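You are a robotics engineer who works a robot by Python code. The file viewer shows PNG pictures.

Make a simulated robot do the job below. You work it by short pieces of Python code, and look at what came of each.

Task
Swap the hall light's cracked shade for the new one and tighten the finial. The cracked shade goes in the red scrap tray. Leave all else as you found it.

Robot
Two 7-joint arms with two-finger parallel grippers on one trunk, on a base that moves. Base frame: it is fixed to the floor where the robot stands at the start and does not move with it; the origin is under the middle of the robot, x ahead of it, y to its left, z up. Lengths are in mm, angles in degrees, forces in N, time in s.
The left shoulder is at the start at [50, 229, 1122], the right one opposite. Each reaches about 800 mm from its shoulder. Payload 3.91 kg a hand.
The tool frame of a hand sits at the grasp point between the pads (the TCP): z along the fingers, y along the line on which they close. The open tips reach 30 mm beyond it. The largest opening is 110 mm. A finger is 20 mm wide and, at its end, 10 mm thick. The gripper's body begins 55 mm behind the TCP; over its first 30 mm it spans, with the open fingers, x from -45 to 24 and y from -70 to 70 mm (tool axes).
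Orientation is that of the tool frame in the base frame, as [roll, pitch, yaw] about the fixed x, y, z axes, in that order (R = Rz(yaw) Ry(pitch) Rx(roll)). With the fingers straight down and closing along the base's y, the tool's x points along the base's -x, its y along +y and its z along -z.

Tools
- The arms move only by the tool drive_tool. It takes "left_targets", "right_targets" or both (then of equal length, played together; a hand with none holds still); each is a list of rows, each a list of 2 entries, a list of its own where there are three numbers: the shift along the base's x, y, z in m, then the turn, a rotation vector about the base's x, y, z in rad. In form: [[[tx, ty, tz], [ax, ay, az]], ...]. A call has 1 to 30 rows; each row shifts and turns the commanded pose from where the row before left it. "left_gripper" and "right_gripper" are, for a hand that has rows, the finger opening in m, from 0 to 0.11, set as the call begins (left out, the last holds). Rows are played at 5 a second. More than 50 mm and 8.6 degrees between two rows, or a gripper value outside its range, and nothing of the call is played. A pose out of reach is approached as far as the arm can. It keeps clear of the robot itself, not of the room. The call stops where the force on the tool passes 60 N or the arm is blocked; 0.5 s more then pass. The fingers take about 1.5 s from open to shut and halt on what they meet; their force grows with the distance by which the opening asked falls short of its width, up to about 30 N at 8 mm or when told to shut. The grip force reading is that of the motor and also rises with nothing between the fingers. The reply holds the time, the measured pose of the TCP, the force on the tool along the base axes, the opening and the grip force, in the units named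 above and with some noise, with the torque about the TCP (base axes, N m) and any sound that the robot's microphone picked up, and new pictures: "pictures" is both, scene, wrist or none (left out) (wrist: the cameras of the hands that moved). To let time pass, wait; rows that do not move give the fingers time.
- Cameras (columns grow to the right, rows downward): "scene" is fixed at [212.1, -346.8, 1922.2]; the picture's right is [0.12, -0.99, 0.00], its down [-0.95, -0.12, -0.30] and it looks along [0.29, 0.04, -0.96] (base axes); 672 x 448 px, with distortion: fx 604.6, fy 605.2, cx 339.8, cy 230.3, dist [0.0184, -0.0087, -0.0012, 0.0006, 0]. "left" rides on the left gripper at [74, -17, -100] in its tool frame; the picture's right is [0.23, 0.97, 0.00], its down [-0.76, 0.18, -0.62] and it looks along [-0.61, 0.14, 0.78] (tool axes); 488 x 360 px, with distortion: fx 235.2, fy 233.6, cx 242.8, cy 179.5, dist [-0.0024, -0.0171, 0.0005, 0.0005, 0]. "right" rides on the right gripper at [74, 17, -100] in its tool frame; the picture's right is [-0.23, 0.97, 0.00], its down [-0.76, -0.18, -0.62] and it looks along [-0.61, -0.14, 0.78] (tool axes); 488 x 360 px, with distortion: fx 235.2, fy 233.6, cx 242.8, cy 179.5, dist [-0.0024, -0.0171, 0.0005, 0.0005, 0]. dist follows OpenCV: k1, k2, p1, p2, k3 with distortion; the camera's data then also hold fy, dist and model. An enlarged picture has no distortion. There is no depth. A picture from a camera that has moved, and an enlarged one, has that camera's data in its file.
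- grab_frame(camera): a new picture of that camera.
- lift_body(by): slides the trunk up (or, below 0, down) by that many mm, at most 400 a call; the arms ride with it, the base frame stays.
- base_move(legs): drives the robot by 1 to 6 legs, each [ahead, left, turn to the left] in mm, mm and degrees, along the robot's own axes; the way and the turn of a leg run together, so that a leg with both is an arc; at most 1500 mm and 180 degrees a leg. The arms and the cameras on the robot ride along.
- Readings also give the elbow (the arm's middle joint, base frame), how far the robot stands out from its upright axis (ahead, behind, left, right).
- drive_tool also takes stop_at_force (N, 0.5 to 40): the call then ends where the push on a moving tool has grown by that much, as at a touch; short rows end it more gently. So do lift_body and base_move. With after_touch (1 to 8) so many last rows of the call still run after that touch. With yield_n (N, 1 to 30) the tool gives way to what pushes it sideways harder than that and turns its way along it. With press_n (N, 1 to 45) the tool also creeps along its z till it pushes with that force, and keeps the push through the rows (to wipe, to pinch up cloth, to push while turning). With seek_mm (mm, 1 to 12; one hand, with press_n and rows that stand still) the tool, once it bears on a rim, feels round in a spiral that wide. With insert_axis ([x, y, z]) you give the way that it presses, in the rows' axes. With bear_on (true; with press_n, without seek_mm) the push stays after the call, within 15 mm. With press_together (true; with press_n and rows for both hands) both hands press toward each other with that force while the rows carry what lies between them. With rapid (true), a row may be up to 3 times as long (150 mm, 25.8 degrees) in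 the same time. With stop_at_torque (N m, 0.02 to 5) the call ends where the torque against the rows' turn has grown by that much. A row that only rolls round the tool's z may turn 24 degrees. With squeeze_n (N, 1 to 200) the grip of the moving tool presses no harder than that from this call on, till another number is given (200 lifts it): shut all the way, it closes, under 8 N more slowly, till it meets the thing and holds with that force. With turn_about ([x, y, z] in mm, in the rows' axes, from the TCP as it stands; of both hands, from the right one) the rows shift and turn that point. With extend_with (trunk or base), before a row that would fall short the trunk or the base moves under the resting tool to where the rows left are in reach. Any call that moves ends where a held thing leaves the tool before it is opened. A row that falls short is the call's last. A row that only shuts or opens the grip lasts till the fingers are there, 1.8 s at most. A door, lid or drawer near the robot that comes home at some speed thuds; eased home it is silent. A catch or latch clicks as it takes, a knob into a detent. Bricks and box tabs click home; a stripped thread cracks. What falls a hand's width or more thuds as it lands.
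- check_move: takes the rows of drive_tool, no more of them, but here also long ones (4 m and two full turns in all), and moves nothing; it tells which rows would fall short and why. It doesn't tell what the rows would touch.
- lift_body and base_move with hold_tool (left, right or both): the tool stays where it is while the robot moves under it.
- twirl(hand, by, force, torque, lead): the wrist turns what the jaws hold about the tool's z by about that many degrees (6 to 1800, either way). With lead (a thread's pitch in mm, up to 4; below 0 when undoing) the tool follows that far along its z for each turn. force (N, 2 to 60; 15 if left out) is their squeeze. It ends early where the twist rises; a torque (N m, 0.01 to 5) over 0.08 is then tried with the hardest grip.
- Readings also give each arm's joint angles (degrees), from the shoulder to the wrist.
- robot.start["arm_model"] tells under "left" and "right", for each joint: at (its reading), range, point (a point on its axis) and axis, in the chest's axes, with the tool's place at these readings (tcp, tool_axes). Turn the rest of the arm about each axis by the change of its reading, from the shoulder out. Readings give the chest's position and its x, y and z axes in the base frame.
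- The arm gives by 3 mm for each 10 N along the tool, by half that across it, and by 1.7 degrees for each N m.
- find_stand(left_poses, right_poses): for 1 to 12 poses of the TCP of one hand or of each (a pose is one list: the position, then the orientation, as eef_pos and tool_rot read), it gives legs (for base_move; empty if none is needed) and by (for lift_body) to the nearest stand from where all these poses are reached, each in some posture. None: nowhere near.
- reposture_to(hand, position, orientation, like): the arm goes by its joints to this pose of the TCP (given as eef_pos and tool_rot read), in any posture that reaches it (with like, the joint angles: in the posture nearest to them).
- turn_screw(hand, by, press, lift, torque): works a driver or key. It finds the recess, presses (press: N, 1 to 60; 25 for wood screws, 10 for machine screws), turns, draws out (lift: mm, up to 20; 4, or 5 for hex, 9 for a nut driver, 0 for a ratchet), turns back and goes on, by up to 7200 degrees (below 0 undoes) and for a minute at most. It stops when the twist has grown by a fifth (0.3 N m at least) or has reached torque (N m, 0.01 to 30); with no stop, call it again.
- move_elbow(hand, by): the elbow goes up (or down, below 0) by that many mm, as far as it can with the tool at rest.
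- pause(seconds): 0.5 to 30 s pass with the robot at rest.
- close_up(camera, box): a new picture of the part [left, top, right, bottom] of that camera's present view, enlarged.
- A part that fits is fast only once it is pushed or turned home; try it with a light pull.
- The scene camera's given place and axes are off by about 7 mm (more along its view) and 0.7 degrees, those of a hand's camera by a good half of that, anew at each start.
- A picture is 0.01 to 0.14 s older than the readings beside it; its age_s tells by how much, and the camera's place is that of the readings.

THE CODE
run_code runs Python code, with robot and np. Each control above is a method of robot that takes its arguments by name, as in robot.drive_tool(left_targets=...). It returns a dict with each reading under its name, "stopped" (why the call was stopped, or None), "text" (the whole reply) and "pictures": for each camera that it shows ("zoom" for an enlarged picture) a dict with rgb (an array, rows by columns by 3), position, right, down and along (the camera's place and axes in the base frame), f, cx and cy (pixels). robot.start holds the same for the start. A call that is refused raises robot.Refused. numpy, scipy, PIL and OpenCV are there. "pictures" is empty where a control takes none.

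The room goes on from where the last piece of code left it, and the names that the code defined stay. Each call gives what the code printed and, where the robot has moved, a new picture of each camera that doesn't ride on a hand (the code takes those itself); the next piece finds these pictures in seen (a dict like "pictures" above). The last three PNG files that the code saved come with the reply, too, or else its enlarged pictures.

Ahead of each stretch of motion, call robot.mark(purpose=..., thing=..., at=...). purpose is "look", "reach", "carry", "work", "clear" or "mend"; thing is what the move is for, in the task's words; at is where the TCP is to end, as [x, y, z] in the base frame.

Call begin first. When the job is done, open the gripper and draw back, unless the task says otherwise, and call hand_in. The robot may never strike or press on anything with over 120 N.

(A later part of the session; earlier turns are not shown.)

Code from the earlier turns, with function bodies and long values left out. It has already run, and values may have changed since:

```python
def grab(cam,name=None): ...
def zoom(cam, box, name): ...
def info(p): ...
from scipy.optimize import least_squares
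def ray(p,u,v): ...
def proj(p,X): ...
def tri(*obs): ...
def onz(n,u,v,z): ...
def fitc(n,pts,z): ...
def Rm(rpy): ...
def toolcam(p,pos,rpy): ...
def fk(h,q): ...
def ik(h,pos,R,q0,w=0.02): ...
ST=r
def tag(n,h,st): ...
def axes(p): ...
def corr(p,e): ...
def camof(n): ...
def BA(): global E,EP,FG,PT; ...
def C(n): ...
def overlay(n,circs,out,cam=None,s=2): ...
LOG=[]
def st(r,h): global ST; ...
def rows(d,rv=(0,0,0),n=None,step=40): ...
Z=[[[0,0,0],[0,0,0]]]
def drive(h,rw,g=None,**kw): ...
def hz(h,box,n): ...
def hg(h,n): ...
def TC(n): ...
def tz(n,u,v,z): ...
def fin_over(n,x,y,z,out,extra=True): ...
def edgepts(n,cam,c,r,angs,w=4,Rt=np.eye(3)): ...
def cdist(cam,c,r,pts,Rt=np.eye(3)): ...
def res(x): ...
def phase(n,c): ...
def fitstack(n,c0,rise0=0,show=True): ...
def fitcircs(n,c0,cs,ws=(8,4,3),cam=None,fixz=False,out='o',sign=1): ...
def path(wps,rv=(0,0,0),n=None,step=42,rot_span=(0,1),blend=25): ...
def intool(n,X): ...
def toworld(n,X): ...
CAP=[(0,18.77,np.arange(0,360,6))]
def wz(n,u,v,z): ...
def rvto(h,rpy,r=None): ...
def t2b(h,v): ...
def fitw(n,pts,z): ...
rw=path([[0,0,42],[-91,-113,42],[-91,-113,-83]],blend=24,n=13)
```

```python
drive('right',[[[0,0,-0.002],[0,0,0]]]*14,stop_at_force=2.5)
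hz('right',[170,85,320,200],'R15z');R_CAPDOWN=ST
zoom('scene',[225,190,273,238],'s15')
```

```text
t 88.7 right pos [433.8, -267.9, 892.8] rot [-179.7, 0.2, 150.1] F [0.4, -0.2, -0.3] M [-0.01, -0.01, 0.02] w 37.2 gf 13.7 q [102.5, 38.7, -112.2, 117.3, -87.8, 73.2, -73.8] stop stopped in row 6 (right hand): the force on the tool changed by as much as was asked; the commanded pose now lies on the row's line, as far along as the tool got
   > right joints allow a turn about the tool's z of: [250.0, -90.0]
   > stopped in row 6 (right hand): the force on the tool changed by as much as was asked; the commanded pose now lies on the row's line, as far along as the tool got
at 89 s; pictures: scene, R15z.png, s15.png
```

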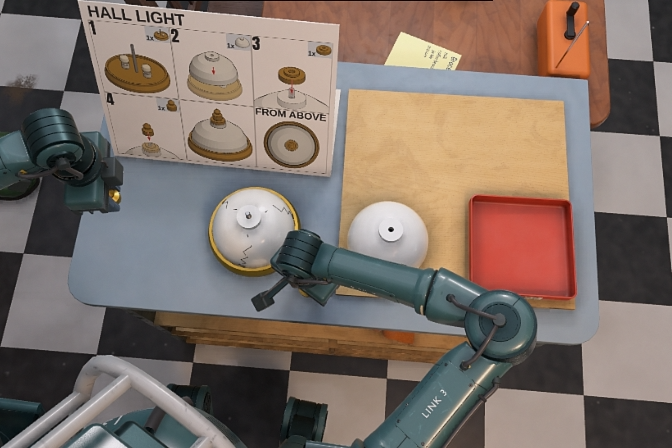

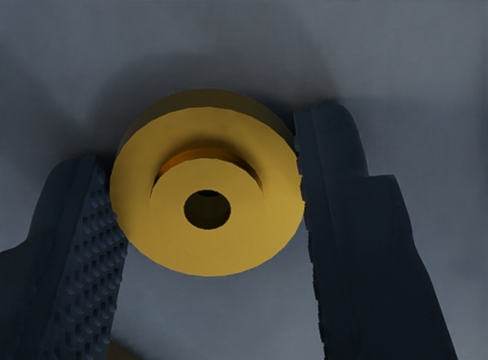

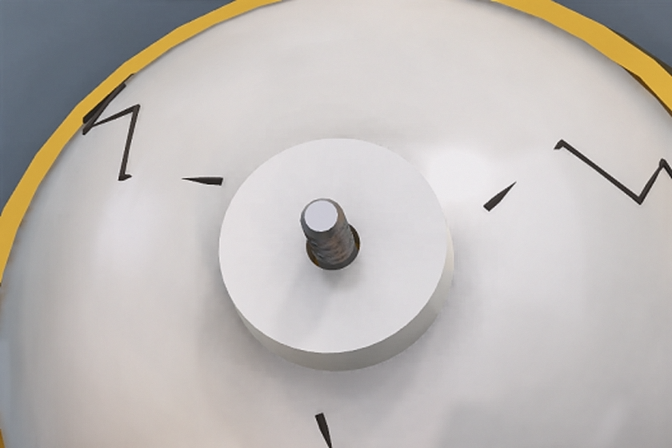

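```python
robot.mark(purpose='clear',thing='cap on the shade',at=[434,-268,893])
drive('right',Z,g=58)
hz('right',[170,85,320,200],'R16z');R_CAPREL=ST
c16=fitcircs('R16z',[-0.7,0,23.5],CAP,ws=(7,3,2),out=None)
robot.mark(purpose='reach',thing='cracked shade',at=[526,-154.5,973])
z0=ST['right_eef_pos'][2]
drive('right',path([[0,0,1025-z0],[91.6,113,1025-z0],[91.6,113,973.5-z0]],blend=28,n=13))
hz('right',[170,85,320,200],'R17z')
NECK=[(0,20.83,np.arange(0,360,6))]
c17=fitcircs('R17z',[0,0,20],NECK,ws=(9,4,2))
```

```text
t 89.4 right pos [433.8, -267.9, 892.8] rot [-179.7, 0.2, 150.1] F [-0.1, 0.0, -0.3] M [0.02, -0.01, -0.01] w 57.9 gf 0.2 q [102.5, 38.7, -112.2, 117.3, -87.8, 73.2, -73.8] stop None
   > left_mean force: [0.13, -0.03, -0.7]
   > right_mean force: [0.32, -0.12, 0.29]
   > right joints allow a turn about the tool's z of: [250.0, -90.0]
R16z [-0.64  0.15 23.  ] res 0.2 [60]
t 92.4 right pos [526.8, -154.6, 971.6] rot [-179.7, 0.1, 150.1] F [0.9, 0.3, -0.2] M [0.02, 0.0, -0.04] w 57.9 gf 0.0 q [105.6, 14.5, -103.9, 84.7, -74.0, 82.2, -82.9] stop None
   > right joints allow a turn about the tool's z of: [280.0, -90.0]
R17z [ 0.3   0.15 20.17] res 0.19 [59]
at 92 s; pictures: scene, R16z.png, R17z.png, o.png
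```

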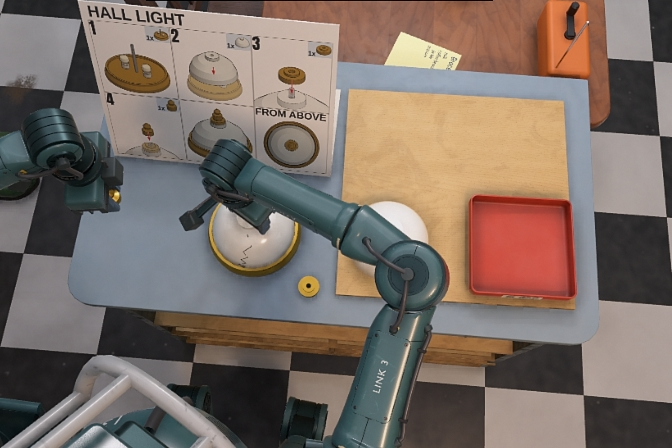

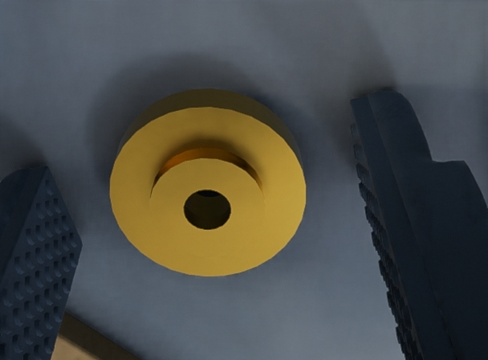

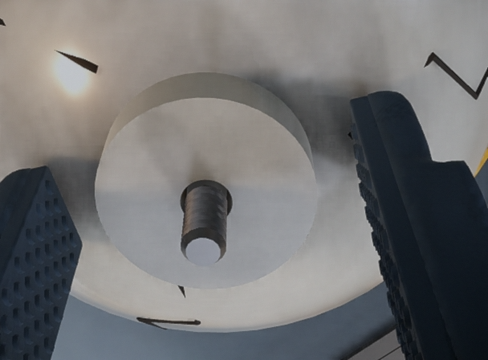

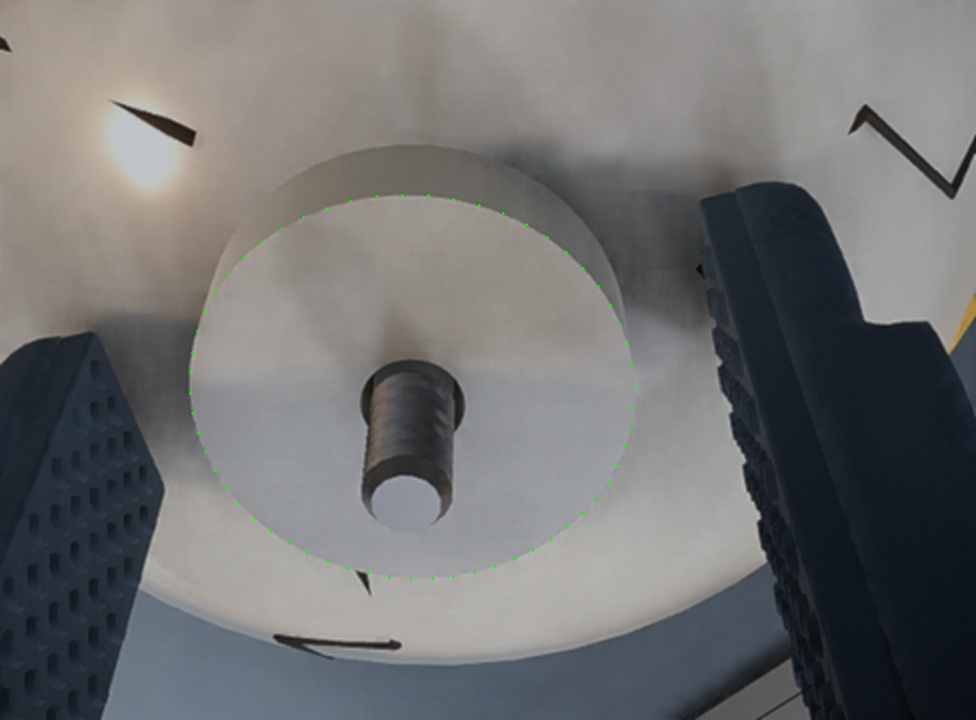

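```python
def triC(*obs):
    A=np.zeros((3,3));b=np.zeros(3);rs=[]
    for n,u,v in obs:
        o,d=ray(C(n),u,v);M=np.eye(3)-np.outer(d,d);A+=M;b+=M@o;rs.append((M,o))
    X=np.linalg.solve(A,b); return X.round(1),[round(float(np.linalg.norm(M@(X-o))),1) for M,o in rs]
print(triC(('tray',153,54),('R1',229,212)),triC(('tray',491,73),('R1',159,228)),triC(('tray',154,383),('R1',198,146)))
T=np.array([wz('tray',u,v,895) for u,v in [(147,48),(496,68),(517,408),(148,388)]]);print(T,T.mean(0))
drive('right',Z,g=0,squeeze_n=22)
hz('right',[170,85,320,200],'R18z');R_OLD=ST
robot.mark(purpose='carry',thing='cracked shade',at=[float(T.mean(0)[0]),float(T.mean(0)[1]),965])
drive('right',[[[0,0,0.005],[0,0,0]]]*7,stop_at_force=9)
hz('right',[170,85,320,200],'R19z');hg('right','R19');zoom('scene',[195,170,315,290],'s19')
```

```text
(array([ 634. , -541.9,  899.2]), [0.5, 0.5]) (array([ 642.5, -717.9,  906.1]), [0.7, 0.7]) (array([ 459.7, -555.5,  884.7]), [0.5, 0.5])
[[ 638.9 -538.9  895. ]
 [ 650.7 -724.   895. ]
 [ 467.4 -736.   895. ]
 [ 454.5 -550.2  895. ]] [ 552.875 -637.275  895.   ]
t 93.4 right pos [526.9, -154.5, 971.6] rot [-179.7, 0.1, 150.1] F [0.0, 0.8, -0.6] M [0.04, 0.0, 0.0] w 40.8 gf 20.6 q [105.6, 14.5, -103.9, 84.7, -74.0, 82.2, -82.9] stop None
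   > left_mean force: [0.13, -0.03, -0.38]
   > right_mean force: [0.1, 0.06, -0.02]
   > right joints allow a turn about the tool's z of: [280.0, -90.0]
t 95.3 right pos [526.3, -154.0, 1007.9] rot [-179.7, 0.1, 150.1] F [-0.2, 0.1, -2.9] M [0.01, -0.02, -0.02] w 40.8 gf 19.7 q [108.4, 14.7, -101.5, 83.8, -71.6, 85.9, -83.6] stop None
   > right joints allow a turn about the tool's z of: [280.0, -90.0]
at 95 s; pictures: scene, R19z.png, R19.png, s19.png
```

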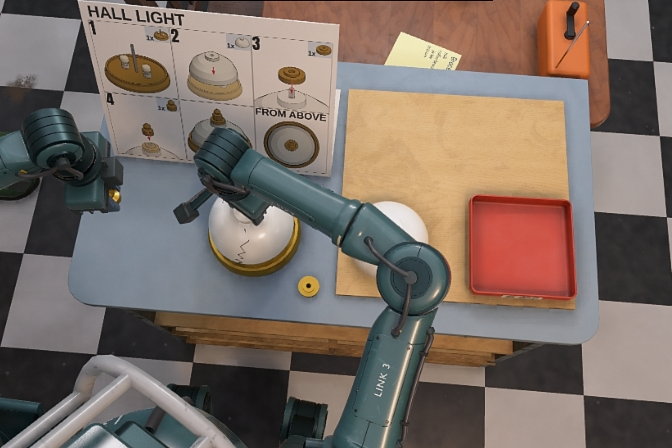

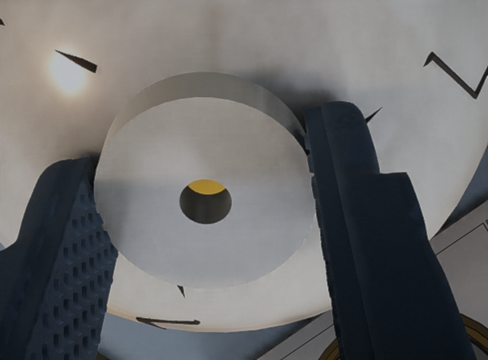

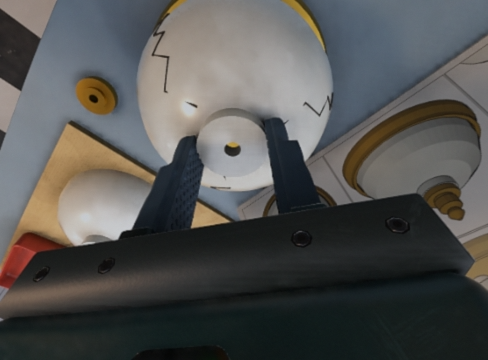

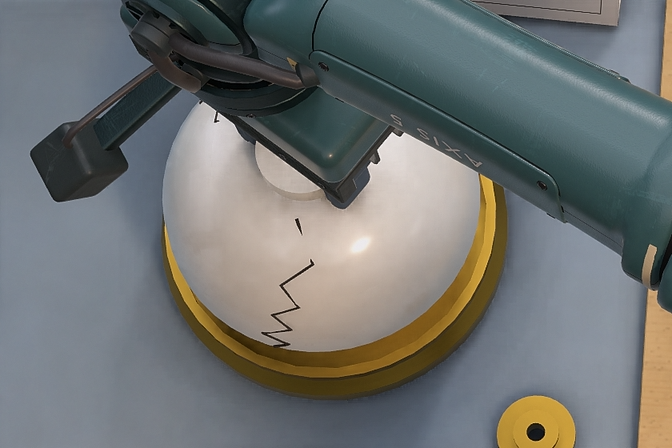

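```python
p=np.array(ST['right_eef_pos'])
rw=path([[0,0,1093-p[2]],[553-p[0],-637-p[1],1080-p[2]],[553-p[0],-637-p[1],1005-p[2]]],blend=25,n=22)
print(robot.check_move(right_targets=rw)['text'],max(np.linalg.norm(a[0]) for a in rw))
drive('right',rw)
hg('right','R20');zoom('scene',[195,170,315,290],'s20');zoom('scene',[455,180,595,310],'t20')
```

```text
every row is in reach 0.04250083052654113
t 100.2 right pos [553.6, -636.9, 1004.2] rot [-179.7, 0.1, 150.1] F [-0.4, 0.5, -3.3] M [0.02, 0.01, 0.02] w 40.8 gf 20.3 q [108.5, 62.0, -105.4, 64.9, -83.0, 94.6, -148.2] stop None
   > right joints allow a turn about the tool's z of: [320.0, -20.0]
at 100 s; pictures: scene, R20.png, s20.png, t20.png
```

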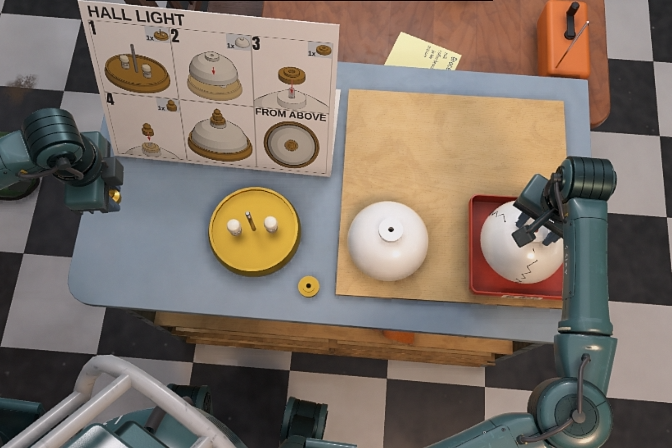

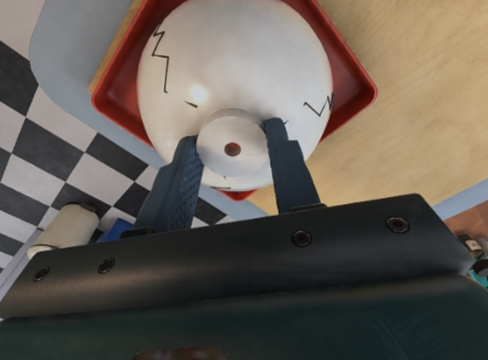

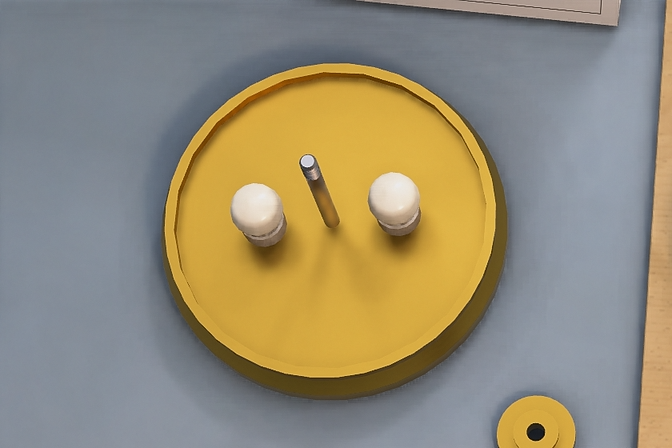

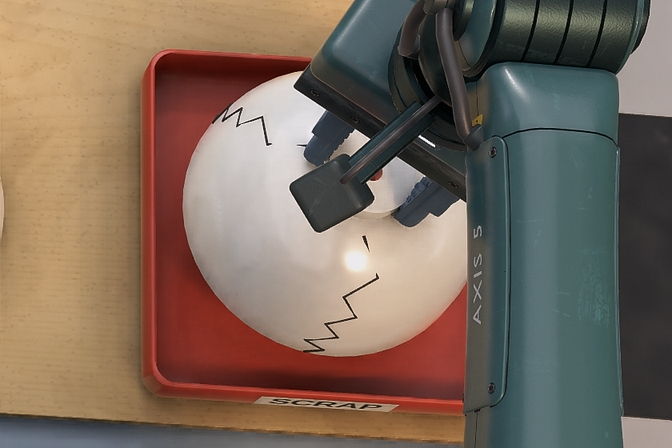

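```python
drive('right',[[[0,0,-0.005],[0,0,0]]]*6+[[[0,0,-0.002],[0,0,0]]]*9,stop_at_force=4)
hz('right',[170,85,320,200],'R21z');zoom('scene',[455,180,595,310],'t21')
```

```text
t 103.4 right pos [552.7, -637.7, 965.0] rot [-179.7, 0.1, 150.0] F [-0.3, 0.2, -1.6] M [0.0, 0.02, 0.0] w 40.8 gf 19.7 q [104.0, 63.1, -105.6, 66.5, -83.3, 89.7, -147.6] stop stopped in row 13 (right hand): the force on the tool changed by as much as was asked; the commanded pose now lies on the row's line, as far along as the tool got
   > right joints allow a turn about the tool's z of: [320.0, -20.0]
   > stopped in row 13 (right hand): the force on the tool changed by as much as was asked; the commanded pose now lies on the row's line, as far along as the tool got
at 103 s; pictures: scene, R21z.png, t21.png
```

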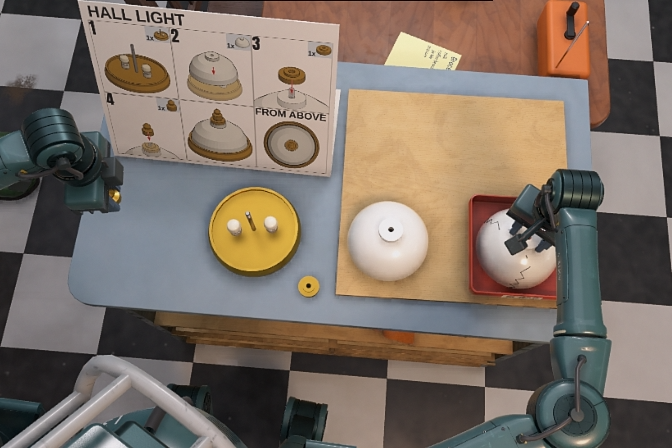

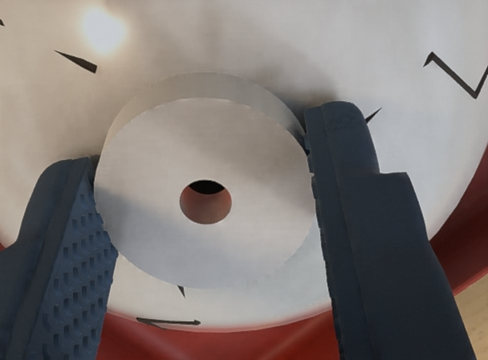

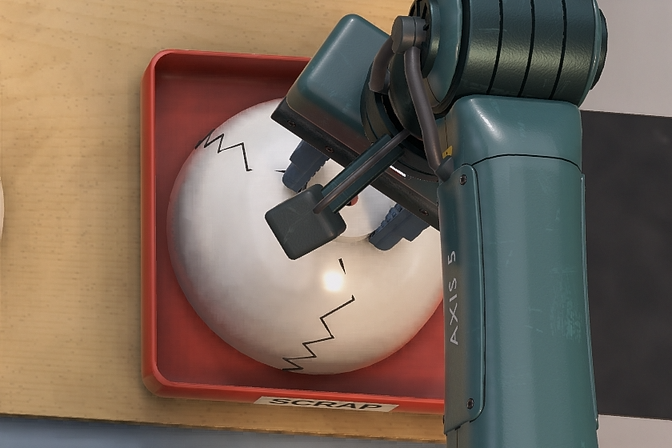

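```python
robot.mark(purpose='clear',thing='cracked shade',at=[553,-637,965])
drive('right',Z,g=60)
robot.mark(purpose='reach',thing='new shade',at=[537,-399.4,962])
p=np.array([553,-637.3,965.0])
drive('right',path([[0,0,42],[537-p[0],-399.4-p[1],42],[537-p[0],-399.4-p[1],963.5-p[2]]],blend=24,n=13))
hz('right',[170,85,320,200],'R22z');zoom('scene',[455,180,595,310],'t22')
c22=fitcircs('R22z',[0,0,21],NECK,ws=(9,4,2))
```

```text
t 103.9 right pos [552.8, -637.6, 965.0] rot [-179.7, 0.1, 150.1] F [-0.7, -0.1, 0.3] M [-0.02, -0.02, -0.01] w 60.0 gf 0.1 q [104.0, 63.1, -105.6, 66.4, -83.3, 89.7, -147.7] stop None
   > left_mean force: [0.06, -0.12, -0.11]
   > right_mean force: [0.33, 0.36, -0.78]
   > right joints allow a turn about the tool's z of: [320.0, -20.0]
t 106.8 right pos [536.2, -401.0, 964.4] rot [-179.6, 0.2, 150.2] F [0.0, -0.2, 0.3] M [-0.03, 0.01, 0.0] w 60.0 gf 0.0 q [104.1, 50.9, -103.6, 95.2, -81.6, 87.0, -107.1] stop None
   > right joints allow a turn about the tool's z of: [280.0, -60.0]
R22z [ 1.02  0.86 19.05] res 0.38 [6]
at 107 s; pictures: scene, R22z.png, t22.png, o.png
```

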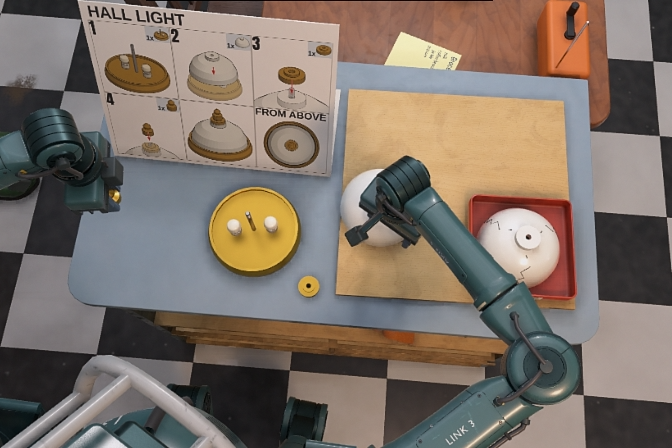

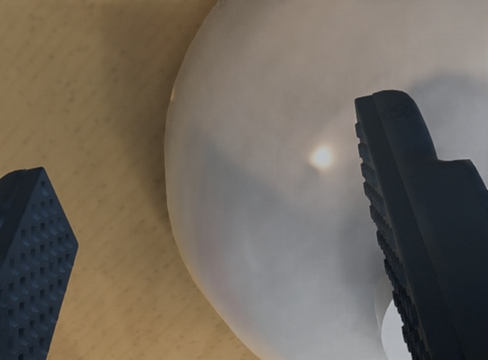

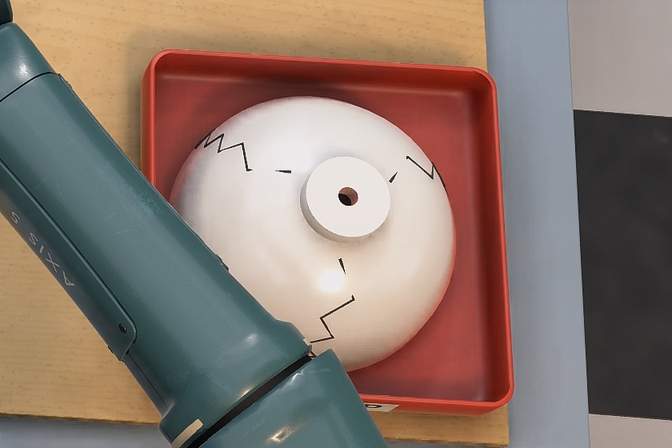

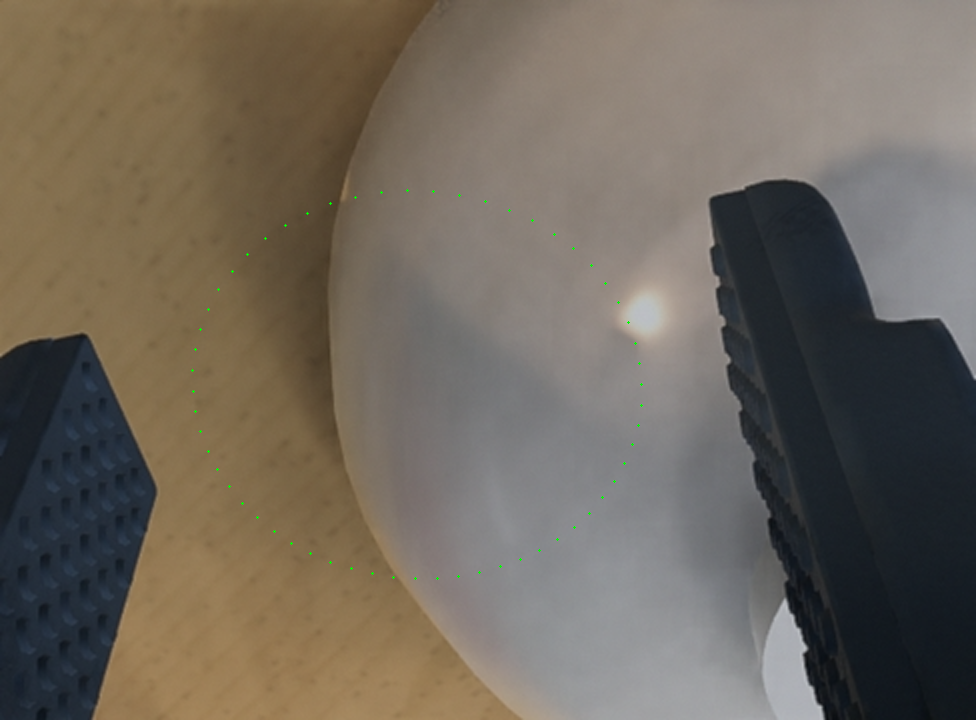

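```python
print(LOG[-1]['text'])
hg('right','R22');zoom('scene',[320,145,450,275],'n22');hz('right',[205,20,400,220],'R22y')
```

```text
clock: 106.8
left_eef_pos: [507.9, 53.5, 1046.2]
left_tool_rot: [179.7, 0.0, 101.7]
left_contact_force: [0.0, 0.7, -1.0]
left_moment: [0.02, -0.01, -0.02]
left_grip_width: 22.9
left_finger_force: 28.2
left_joint angles: [107.2, 42.9, -91.9, 99.6, -76.2, 97.3, 159.2]
left_elbow: [325.9, 296.5, 1191.2]
right_eef_pos: [536.2, -401.0, 964.4]
right_tool_rot: [-179.6, 0.2, 150.2]
right_contact_force: [0.0, -0.2, 0.3]
right_moment: [-0.03, 0.01, 0.0]
right_grip_width: 60.0
right_finger_force: 0.0
right_joint angles: [104.1, 50.9, -103.6, 95.2, -81.6, 87.0, -107.1]
right_elbow: [303.8, -590.9, 1169.0]
right joints allow a turn about the tool's z of: [280.0, -60.0]
trunk travel left (down, up): [-342.0, 161.0]
robot x, y, heading: [49.4, -127.8, -0.2]
stands out: [537.0, 295.0, 488.0, 525.0]
chest position: [48.6, -131.0, 1122.5]
chest axes: [[1.0, -0.0015, -0.0001], [0.0015, 1.0, 0.0001], [0.0001, -0.0001, 1.0]]
at 107 s; pictures: R22.png, n22.png, R22y.png
```

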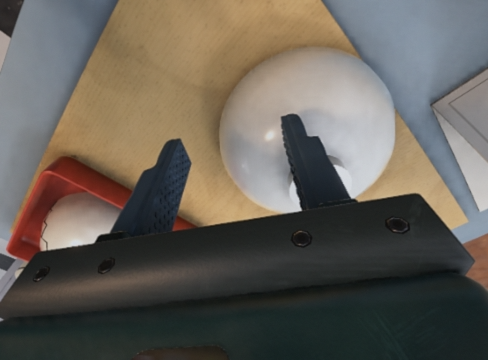

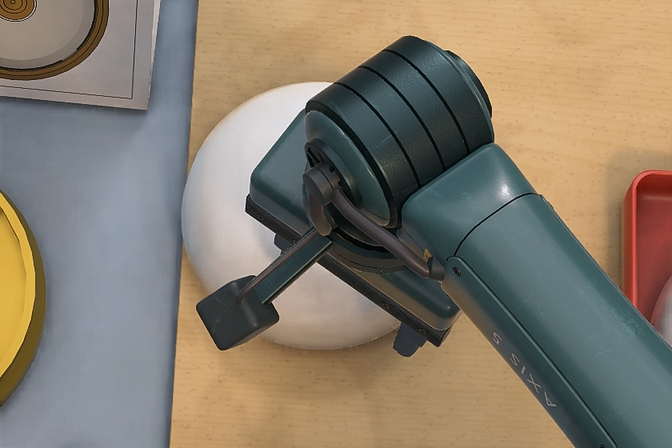

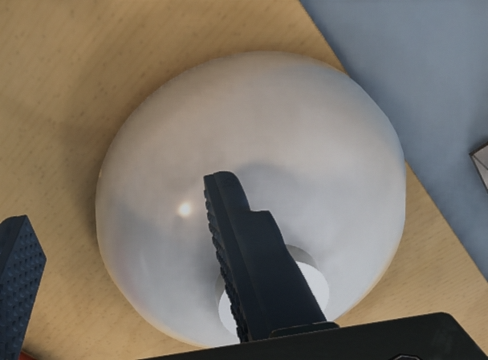

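```python
print(fitw('R22y',[(219,310),(224,290),(329,300),(318,272),(297,262),(226,335)],942.3))
print(fitw('n22',[(181,210),(325,350),(310,82),(222,120),(195,275),(380,338)],870),fitw('new',[(176,228),(480,228),(328,377),(221,335),(436,333),(328,78)],870))
for s in(1,-1): print([(np.array(ST['right_eef_pos'])+t2b('right',[a,s*b,30])).round(0) for a in(-10,10) for b in(30,42)])
```

```text
(array([ 602.3, -380.2,   21.7]), np.float64(0.9))
(array([ 602.6, -379.9,   76.9]), np.float64(0.6)) (array([ 539.5, -398.8,   75.9]), np.float64(1.62))
[array([ 560., -380.,  934.]), array([ 566., -370.,  934.]), array([ 542., -370.,  934.]), array([ 548., -360.,  934.])]
[array([ 530., -432.,  935.]), array([ 524., -443.,  935.]), array([ 513., -422.,  935.]), array([ 507., -433.,  935.])]
at 107 s; pictures: none, as the robot has not moved
```

```python
robot.mark(purpose='mend',thing='new shade',at=[601,-380.3,962])
p=np.array([536.5,-400.4,964.0]);d=np.array([601,-380.3])-p[:2]
drive('right',path([[0,0,38],[*d,38],[*d,18]],blend=18,n=7))
hz('right',[170,85,320,200],'R23z')
c23=fitcircs('R23z',[0,0,39.7],NECK,ws=(9,4,2))
```

```text
t 108.6 right pos [600.8, -379.8, 982.0] rot [-179.7, 0.0, 150.1] F [0.0, 0.2, -0.1] M [0.01, -0.01, 0.05] w 60.0 gf 0.0 q [102.4, 38.9, -101.0, 76.2, -80.1, 89.5, -113.9] stop None
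   > right joints allow a turn about the tool's z of: [290.0, -50.0]
R23z [-0.1   0.14 41.11] res 0.14 [58]
at 109 s; pictures: scene, R23z.png, o.png
```

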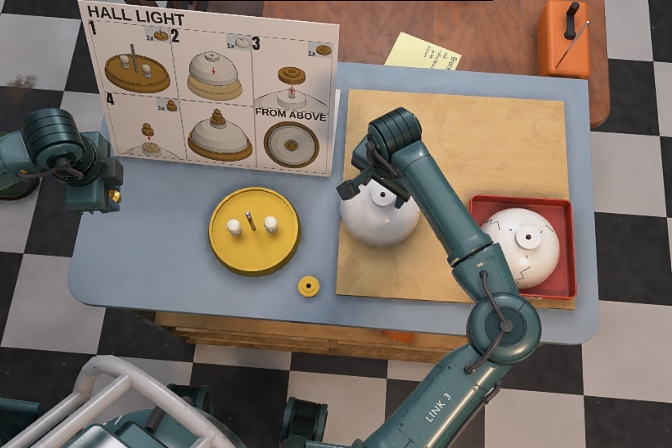

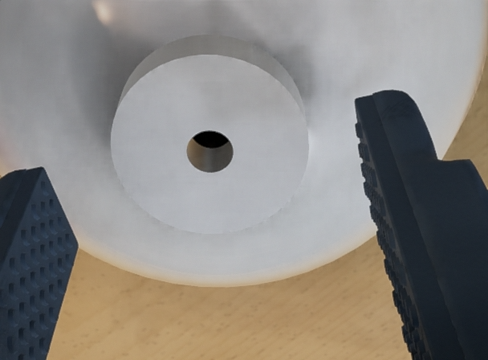

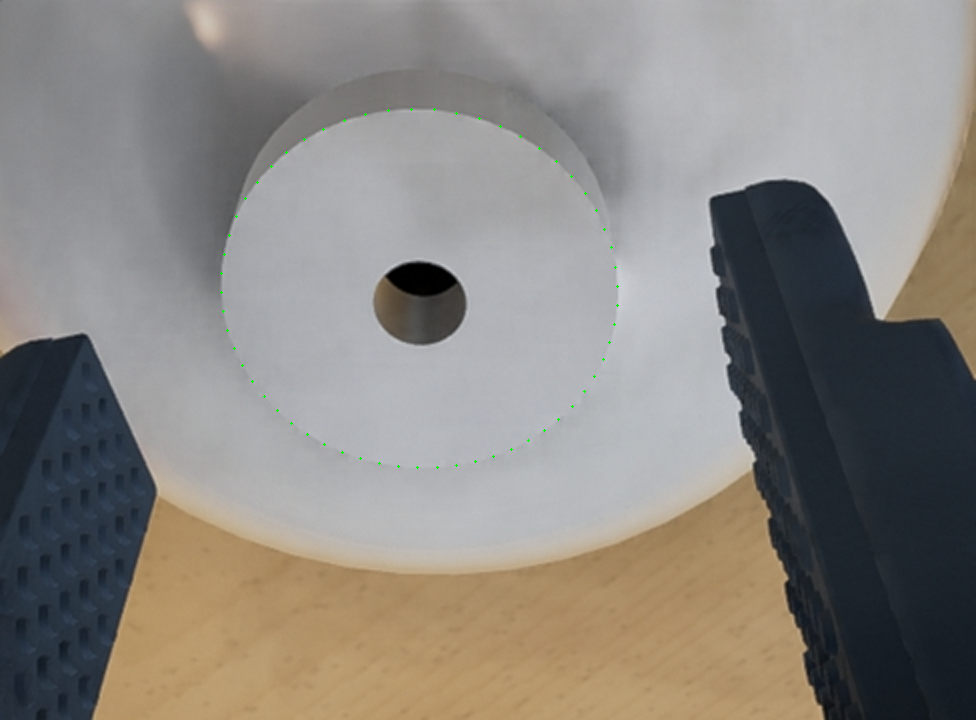

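```python
robot.mark(purpose='reach',thing='new shade',at=[601,-380,961.5])
drive('right',rows([0,0,-20.7],n=3))
hz('right',[170,85,320,200],'R24z')
c24=fitcircs('R24z',[0,0,20.4],NECK,ws=(9,4,2),out=None)
if len(edgepts('R24z',TC('R24z'),c24,20.83,np.arange(0,360,6),w=2))>35 and np.hypot(*c24[:2])<2:
    drive('right',Z,g=0,squeeze_n=22)
    hz('right',[170,85,320,200],'R25z')
    c25=fitcircs('R25z',c24,NECK,ws=(6,3,2));c18=fitcircs('R18z',c17,NECK,ws=(6,3,2),out=None)
zoom('scene',[225,190,273,238],'s25')
```

```text
t 109.5 right pos [600.3, -379.6, 962.6] rot [-179.7, 0.1, 150.0] F [0.3, -0.4, 0.4] M [0.03, 0.0, 0.0] w 60.0 gf 0.0 q [101.4, 38.8, -103.3, 76.5, -80.2, 86.4, -113.7] stop None
   > right joints allow a turn about the tool's z of: [290.0, -50.0]
R24z [ 0.24 -0.51 19.99] res 0.2 [55]
t 110.9 right pos [600.5, -379.7, 962.7] rot [-179.7, 0.1, 150.0] F [-0.3, -0.3, -0.9] M [-0.05, -0.05, -0.05] w 41.6 gf 17.6 q [101.4, 38.8, -103.3, 76.5, -80.2, 86.4, -113.7] stop None
   > left_mean force: [0.02, -0.01, -0.27]
   > right_mean force: [0.05, -0.31, 0.11]
   > right joints allow a turn about the tool's z of: [290.0, -50.0]
R25z [ 0.45  0.03 20.11] res 0.22 [48]
R18z [ 0.37  0.04 20.23] res 0.13 [52]
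at 111 s; pictures: scene, R25z.png, o.png, s25.png
```

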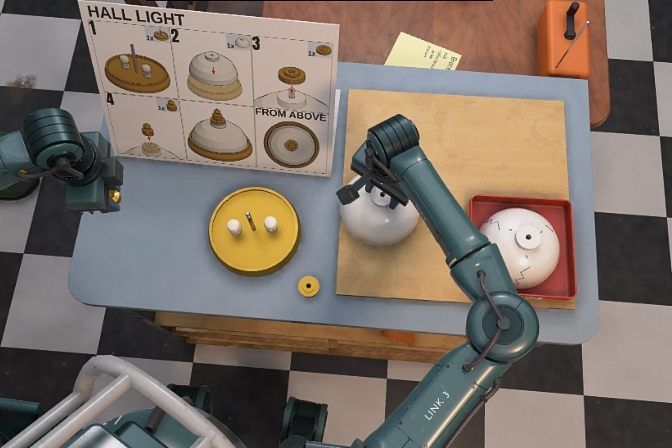

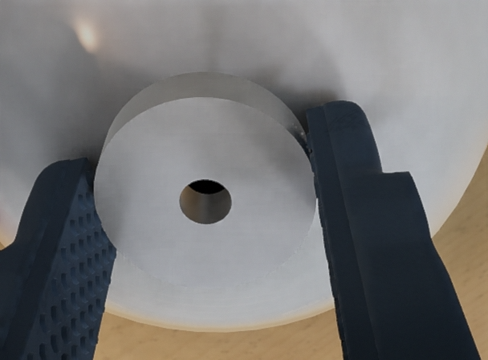

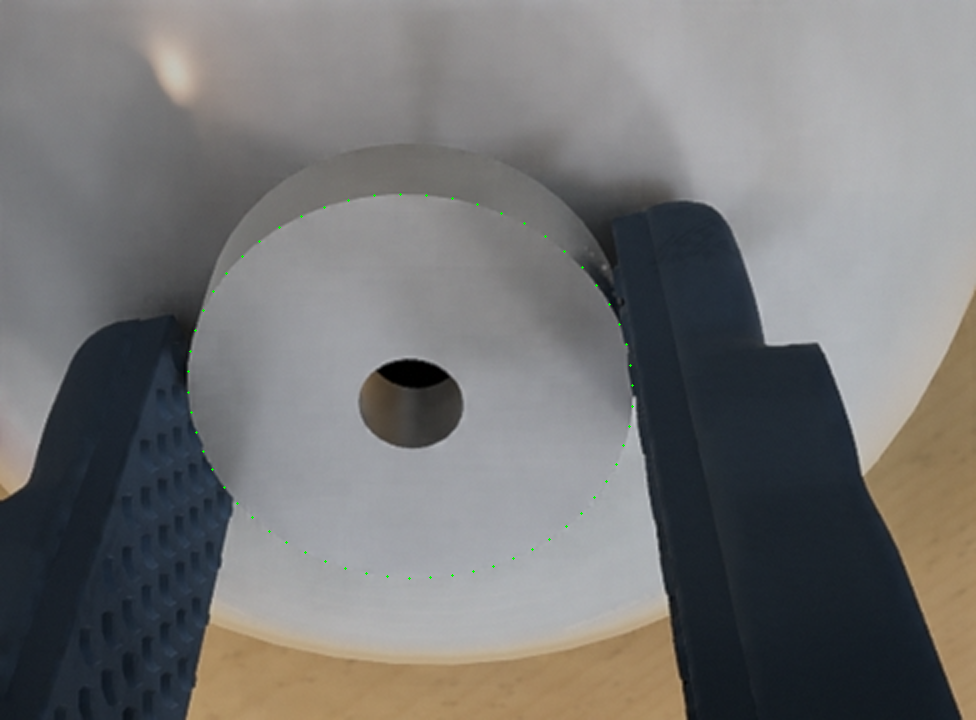

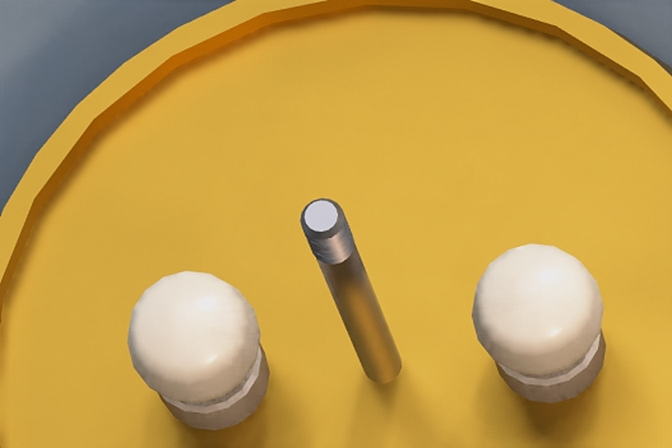

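```python
robot.mark(purpose='carry',thing='new shade',at=[526.5,-154.3,972])
p=np.array([600.6,-379.8,962.3]);d=np.array([526.5,-154.3])-p[:2]
drive('right',path([[0,0,1093-p[2]],[*d,1093-p[2]],[*d,1009-p[2]]],blend=42,n=17))
hz('right',[170,85,320,200],'R26z');hg('right','R26');zoom('scene',[195,170,315,290],'s26')
c26=fitcircs('R26z',c25,NECK,ws=(6,3,2),out=None)
```

```text
t 114.8 right pos [527.7, -152.9, 1007.9] rot [-179.7, 0.1, 150.0] F [-0.2, -0.5, -2.8] M [-0.01, -0.02, -0.01] w 41.6 gf 17.8 q [106.5, 14.6, -99.0, 83.3, -73.7, 87.6, -83.1] stop None
   > right joints allow a turn about the tool's z of: [280.0, -90.0]
R26z [ 0.39  0.01 20.2 ] res 0.2 [57]
at 115 s; pictures: scene, R26z.png, R26.png, s26.png
```

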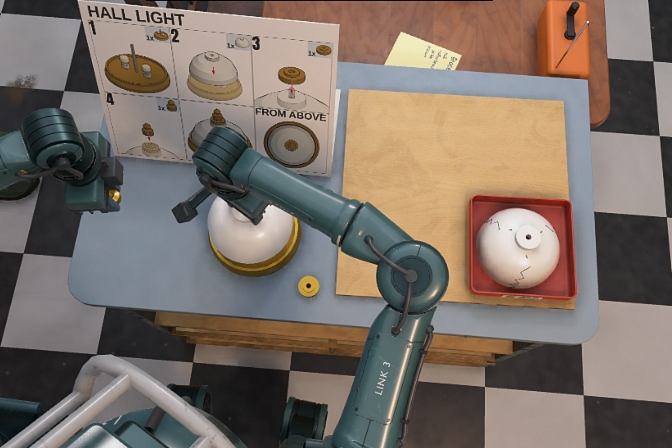

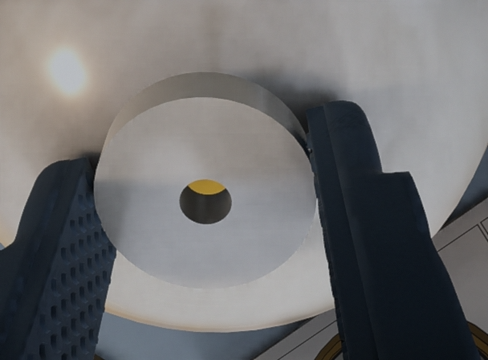

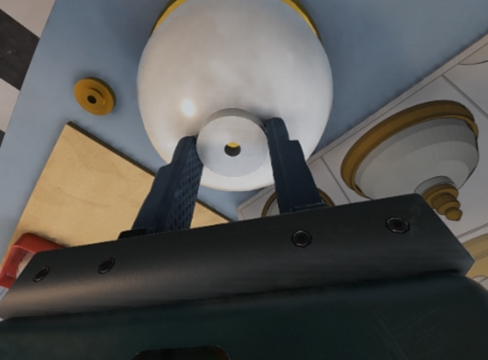

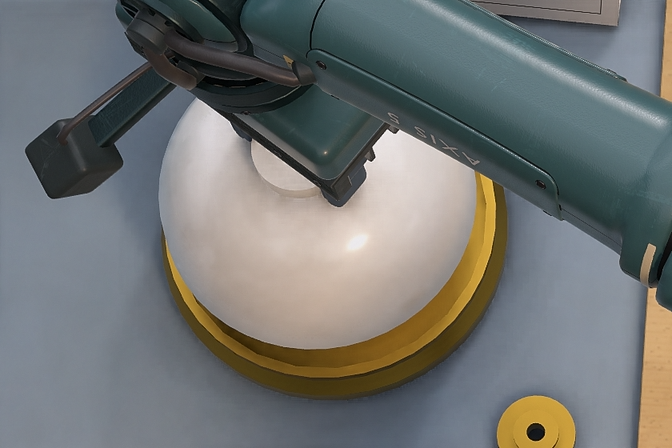

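```python
zoom('scene',[225,190,273,238],'s26b')
print('rod',wz('s25',321,216,968.2))
a=fitcircs('s15',[527,-154,953.2],NECK,ws=(6,3),cam=C('s15'),fixz=True,out=None)
NA=[(0,20.83,np.arange(85,185,3))]
b=fitcircs('s19',[527,-154,988.4],NA,ws=(3,2),cam=C('s19'),fixz=True,out=None)
b=fitcircs('s26',[528,-152.5,988.4],NA,ws=(3,2),cam=C('s26'),fixz=True,out=None)
b=fitcircs('s26b',[528,-152.5,988.4],NA,ws=(6,3),cam=C('s26b'),fixz=True)
```

```text
rod [ 526.9 -154.   968.2]
s15 [ 526.7  -154.03  953.2 ] res 0.1 [58]
s19 [ 525.9  -154.45  988.4 ] res 0.09 [34]
s26 [ 526.91 -152.41  988.4 ] res 0.06 [33]
s26b [ 526.91 -152.58  988.4 ] res 0.11 [33]
at 115 s; pictures: s26b.png, o.png
```

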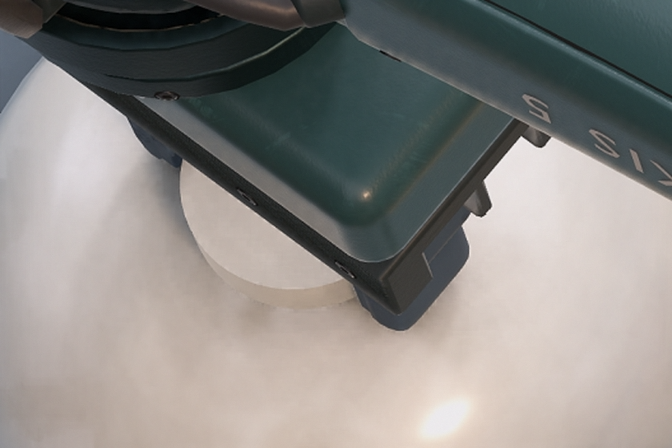

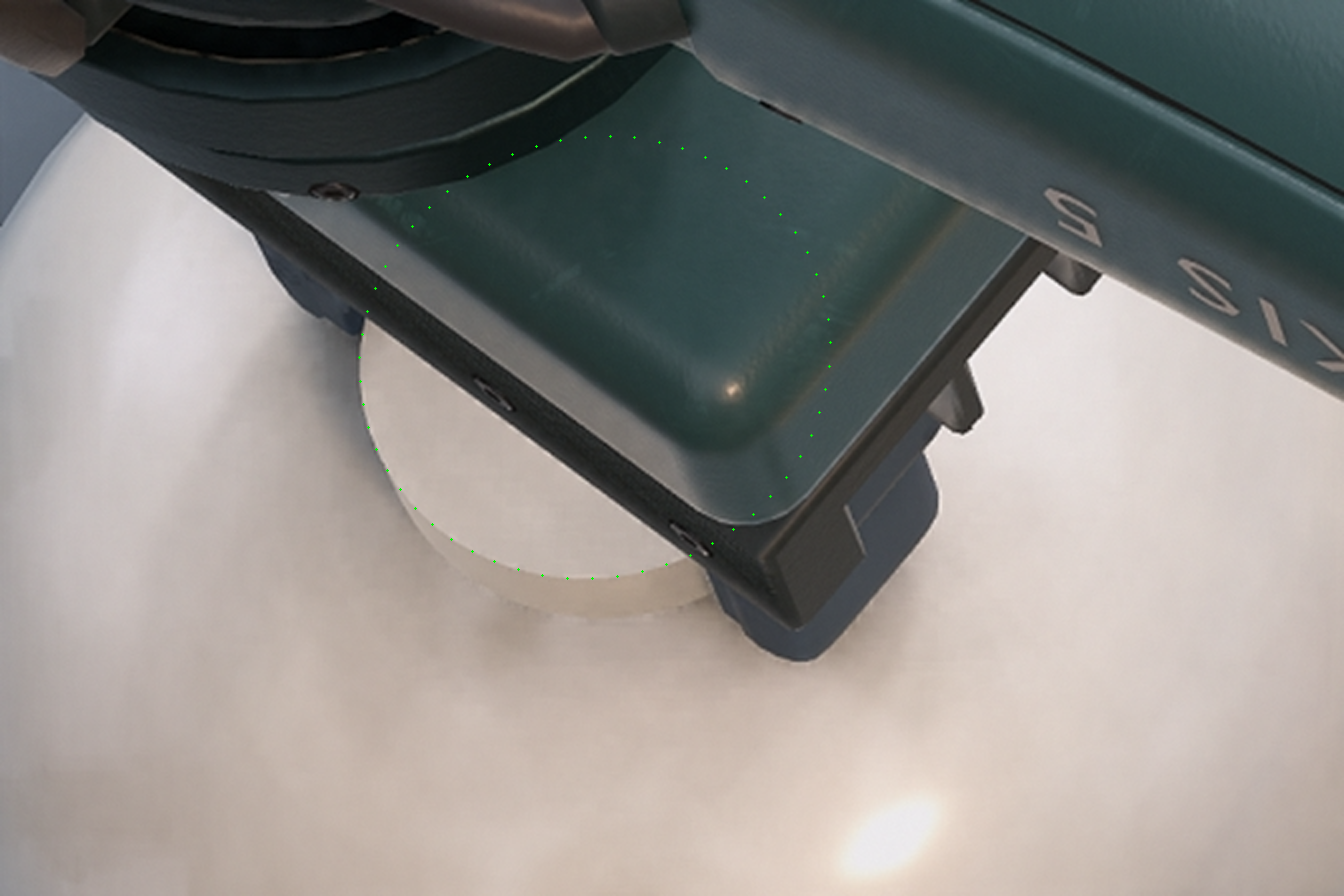

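```python
rw=[[[-0.0002,-0.0009,-0.001],[0,0,0]],[[-0.0001,-0.0004,-0.002],[0,0,0]]]+[[[0,0,-0.003],[0,0,0]]]*9+[[[0,0,-0.002],[0,0,0]]]*6
drive('right',rw,stop_at_force=5)
hz('right',[170,85,320,200],'R27z');zoom('scene',[195,170,315,290],'s27')
```

```text
t 118.5 right pos [526.4, -156.4, 972.1] rot [-179.7, 0.1, 150.0] F [-0.7, -0.5, -2.0] M [-0.02, 0.02, 0.01] w 41.6 gf 16.8 q [103.2, 15.2, -100.8, 84.9, -76.7, 84.4, -82.3] stop stopped in row 16 (right hand): the force on the tool changed by as much as was asked; the commanded pose now lies on the row's line, as far along as the tool got
   > right joints allow a turn about the tool's z of: [280.0, -90.0]
   > stopped in row 16 (right hand): the force on the tool changed by as much as was asked; the commanded pose now lies on the row's line, as far along as the tool got
at 118 s; pictures: scene, R27z.png, s27.png
```

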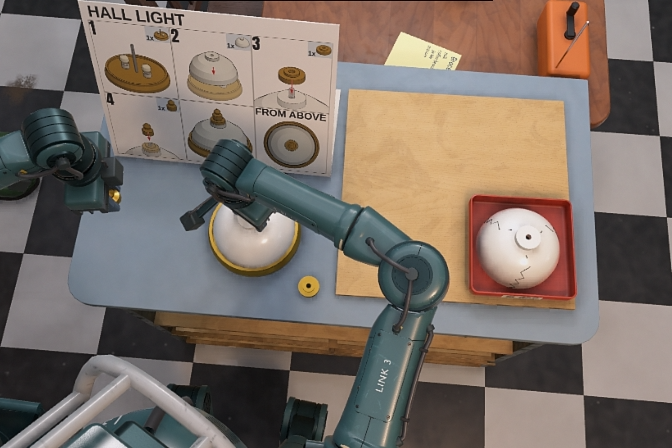

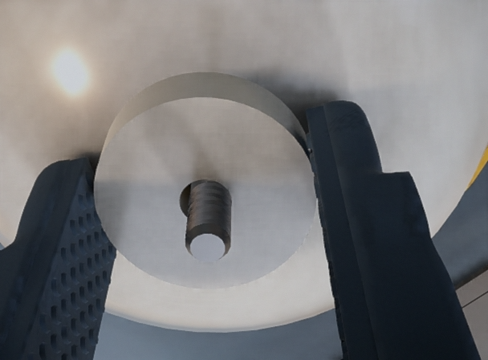

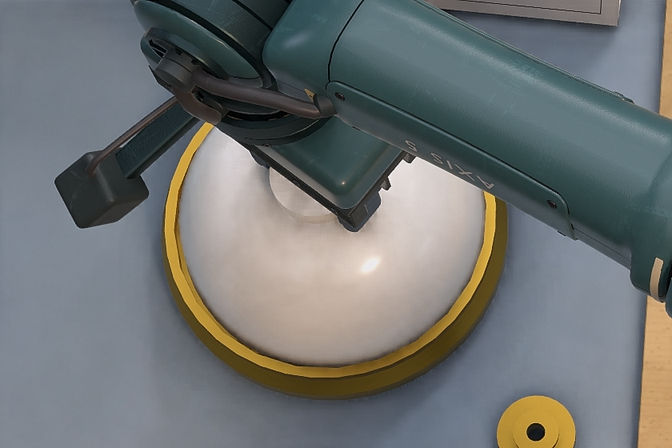

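```python
robot.mark(purpose='clear',thing='new shade',at=[526.5,-155,972])
drive('right',Z,g=58)
hz('right',[170,85,320,200],'R28z')
robot.mark(purpose='reach',thing='cap for the shade',at=[434,-268,893])
p=np.array([526.3,-155.4,972.3]);d=np.array([434.5,-267.5])-p[:2]
drive('right',path([[0,0,1025-p[2]],[*d,1025-p[2]],[*d,912-p[2]]],blend=26,n=12))
hz('right',[170,85,320,200],'R29z');zoom('scene',[195,170,315,290],'s29')
c29=fitcircs('R29z',[0,0,42],CAP,ws=(7,3,2))
```

```text
t 119.0 right pos [526.5, -156.3, 972.2] rot [-179.7, 0.1, 150.0] F [-0.3, 0.1, -0.5] M [0.01, -0.01, -0.03] w 57.8 gf 0.1 q [103.2, 15.2, -100.8, 84.9, -76.7, 84.4, -82.3] stop None
   > left_mean force: [-0.06, -0.21, -0.5]
   > right_mean force: [-0.25, 0.38, -0.39]
   > right joints allow a turn about the tool's z of: [280.0, -90.0]
t 121.8 right pos [436.4, -267.2, 914.6] rot [-179.7, 0.2, 150.0] F [0.1, 0.2, -0.9] M [0.01, 0.0, 0.03] w 57.8 gf 0.1 q [101.2, 40.0, -106.3, 117.4, -86.5, 78.4, -74.3] stop None
   > right joints allow a turn about the tool's z of: [260.0, -90.0]
R29z [ 0.63 -0.35 45.01] res 0.11 [60]
at 122 s; pictures: scene, R29z.png, s29.png, o.png
```

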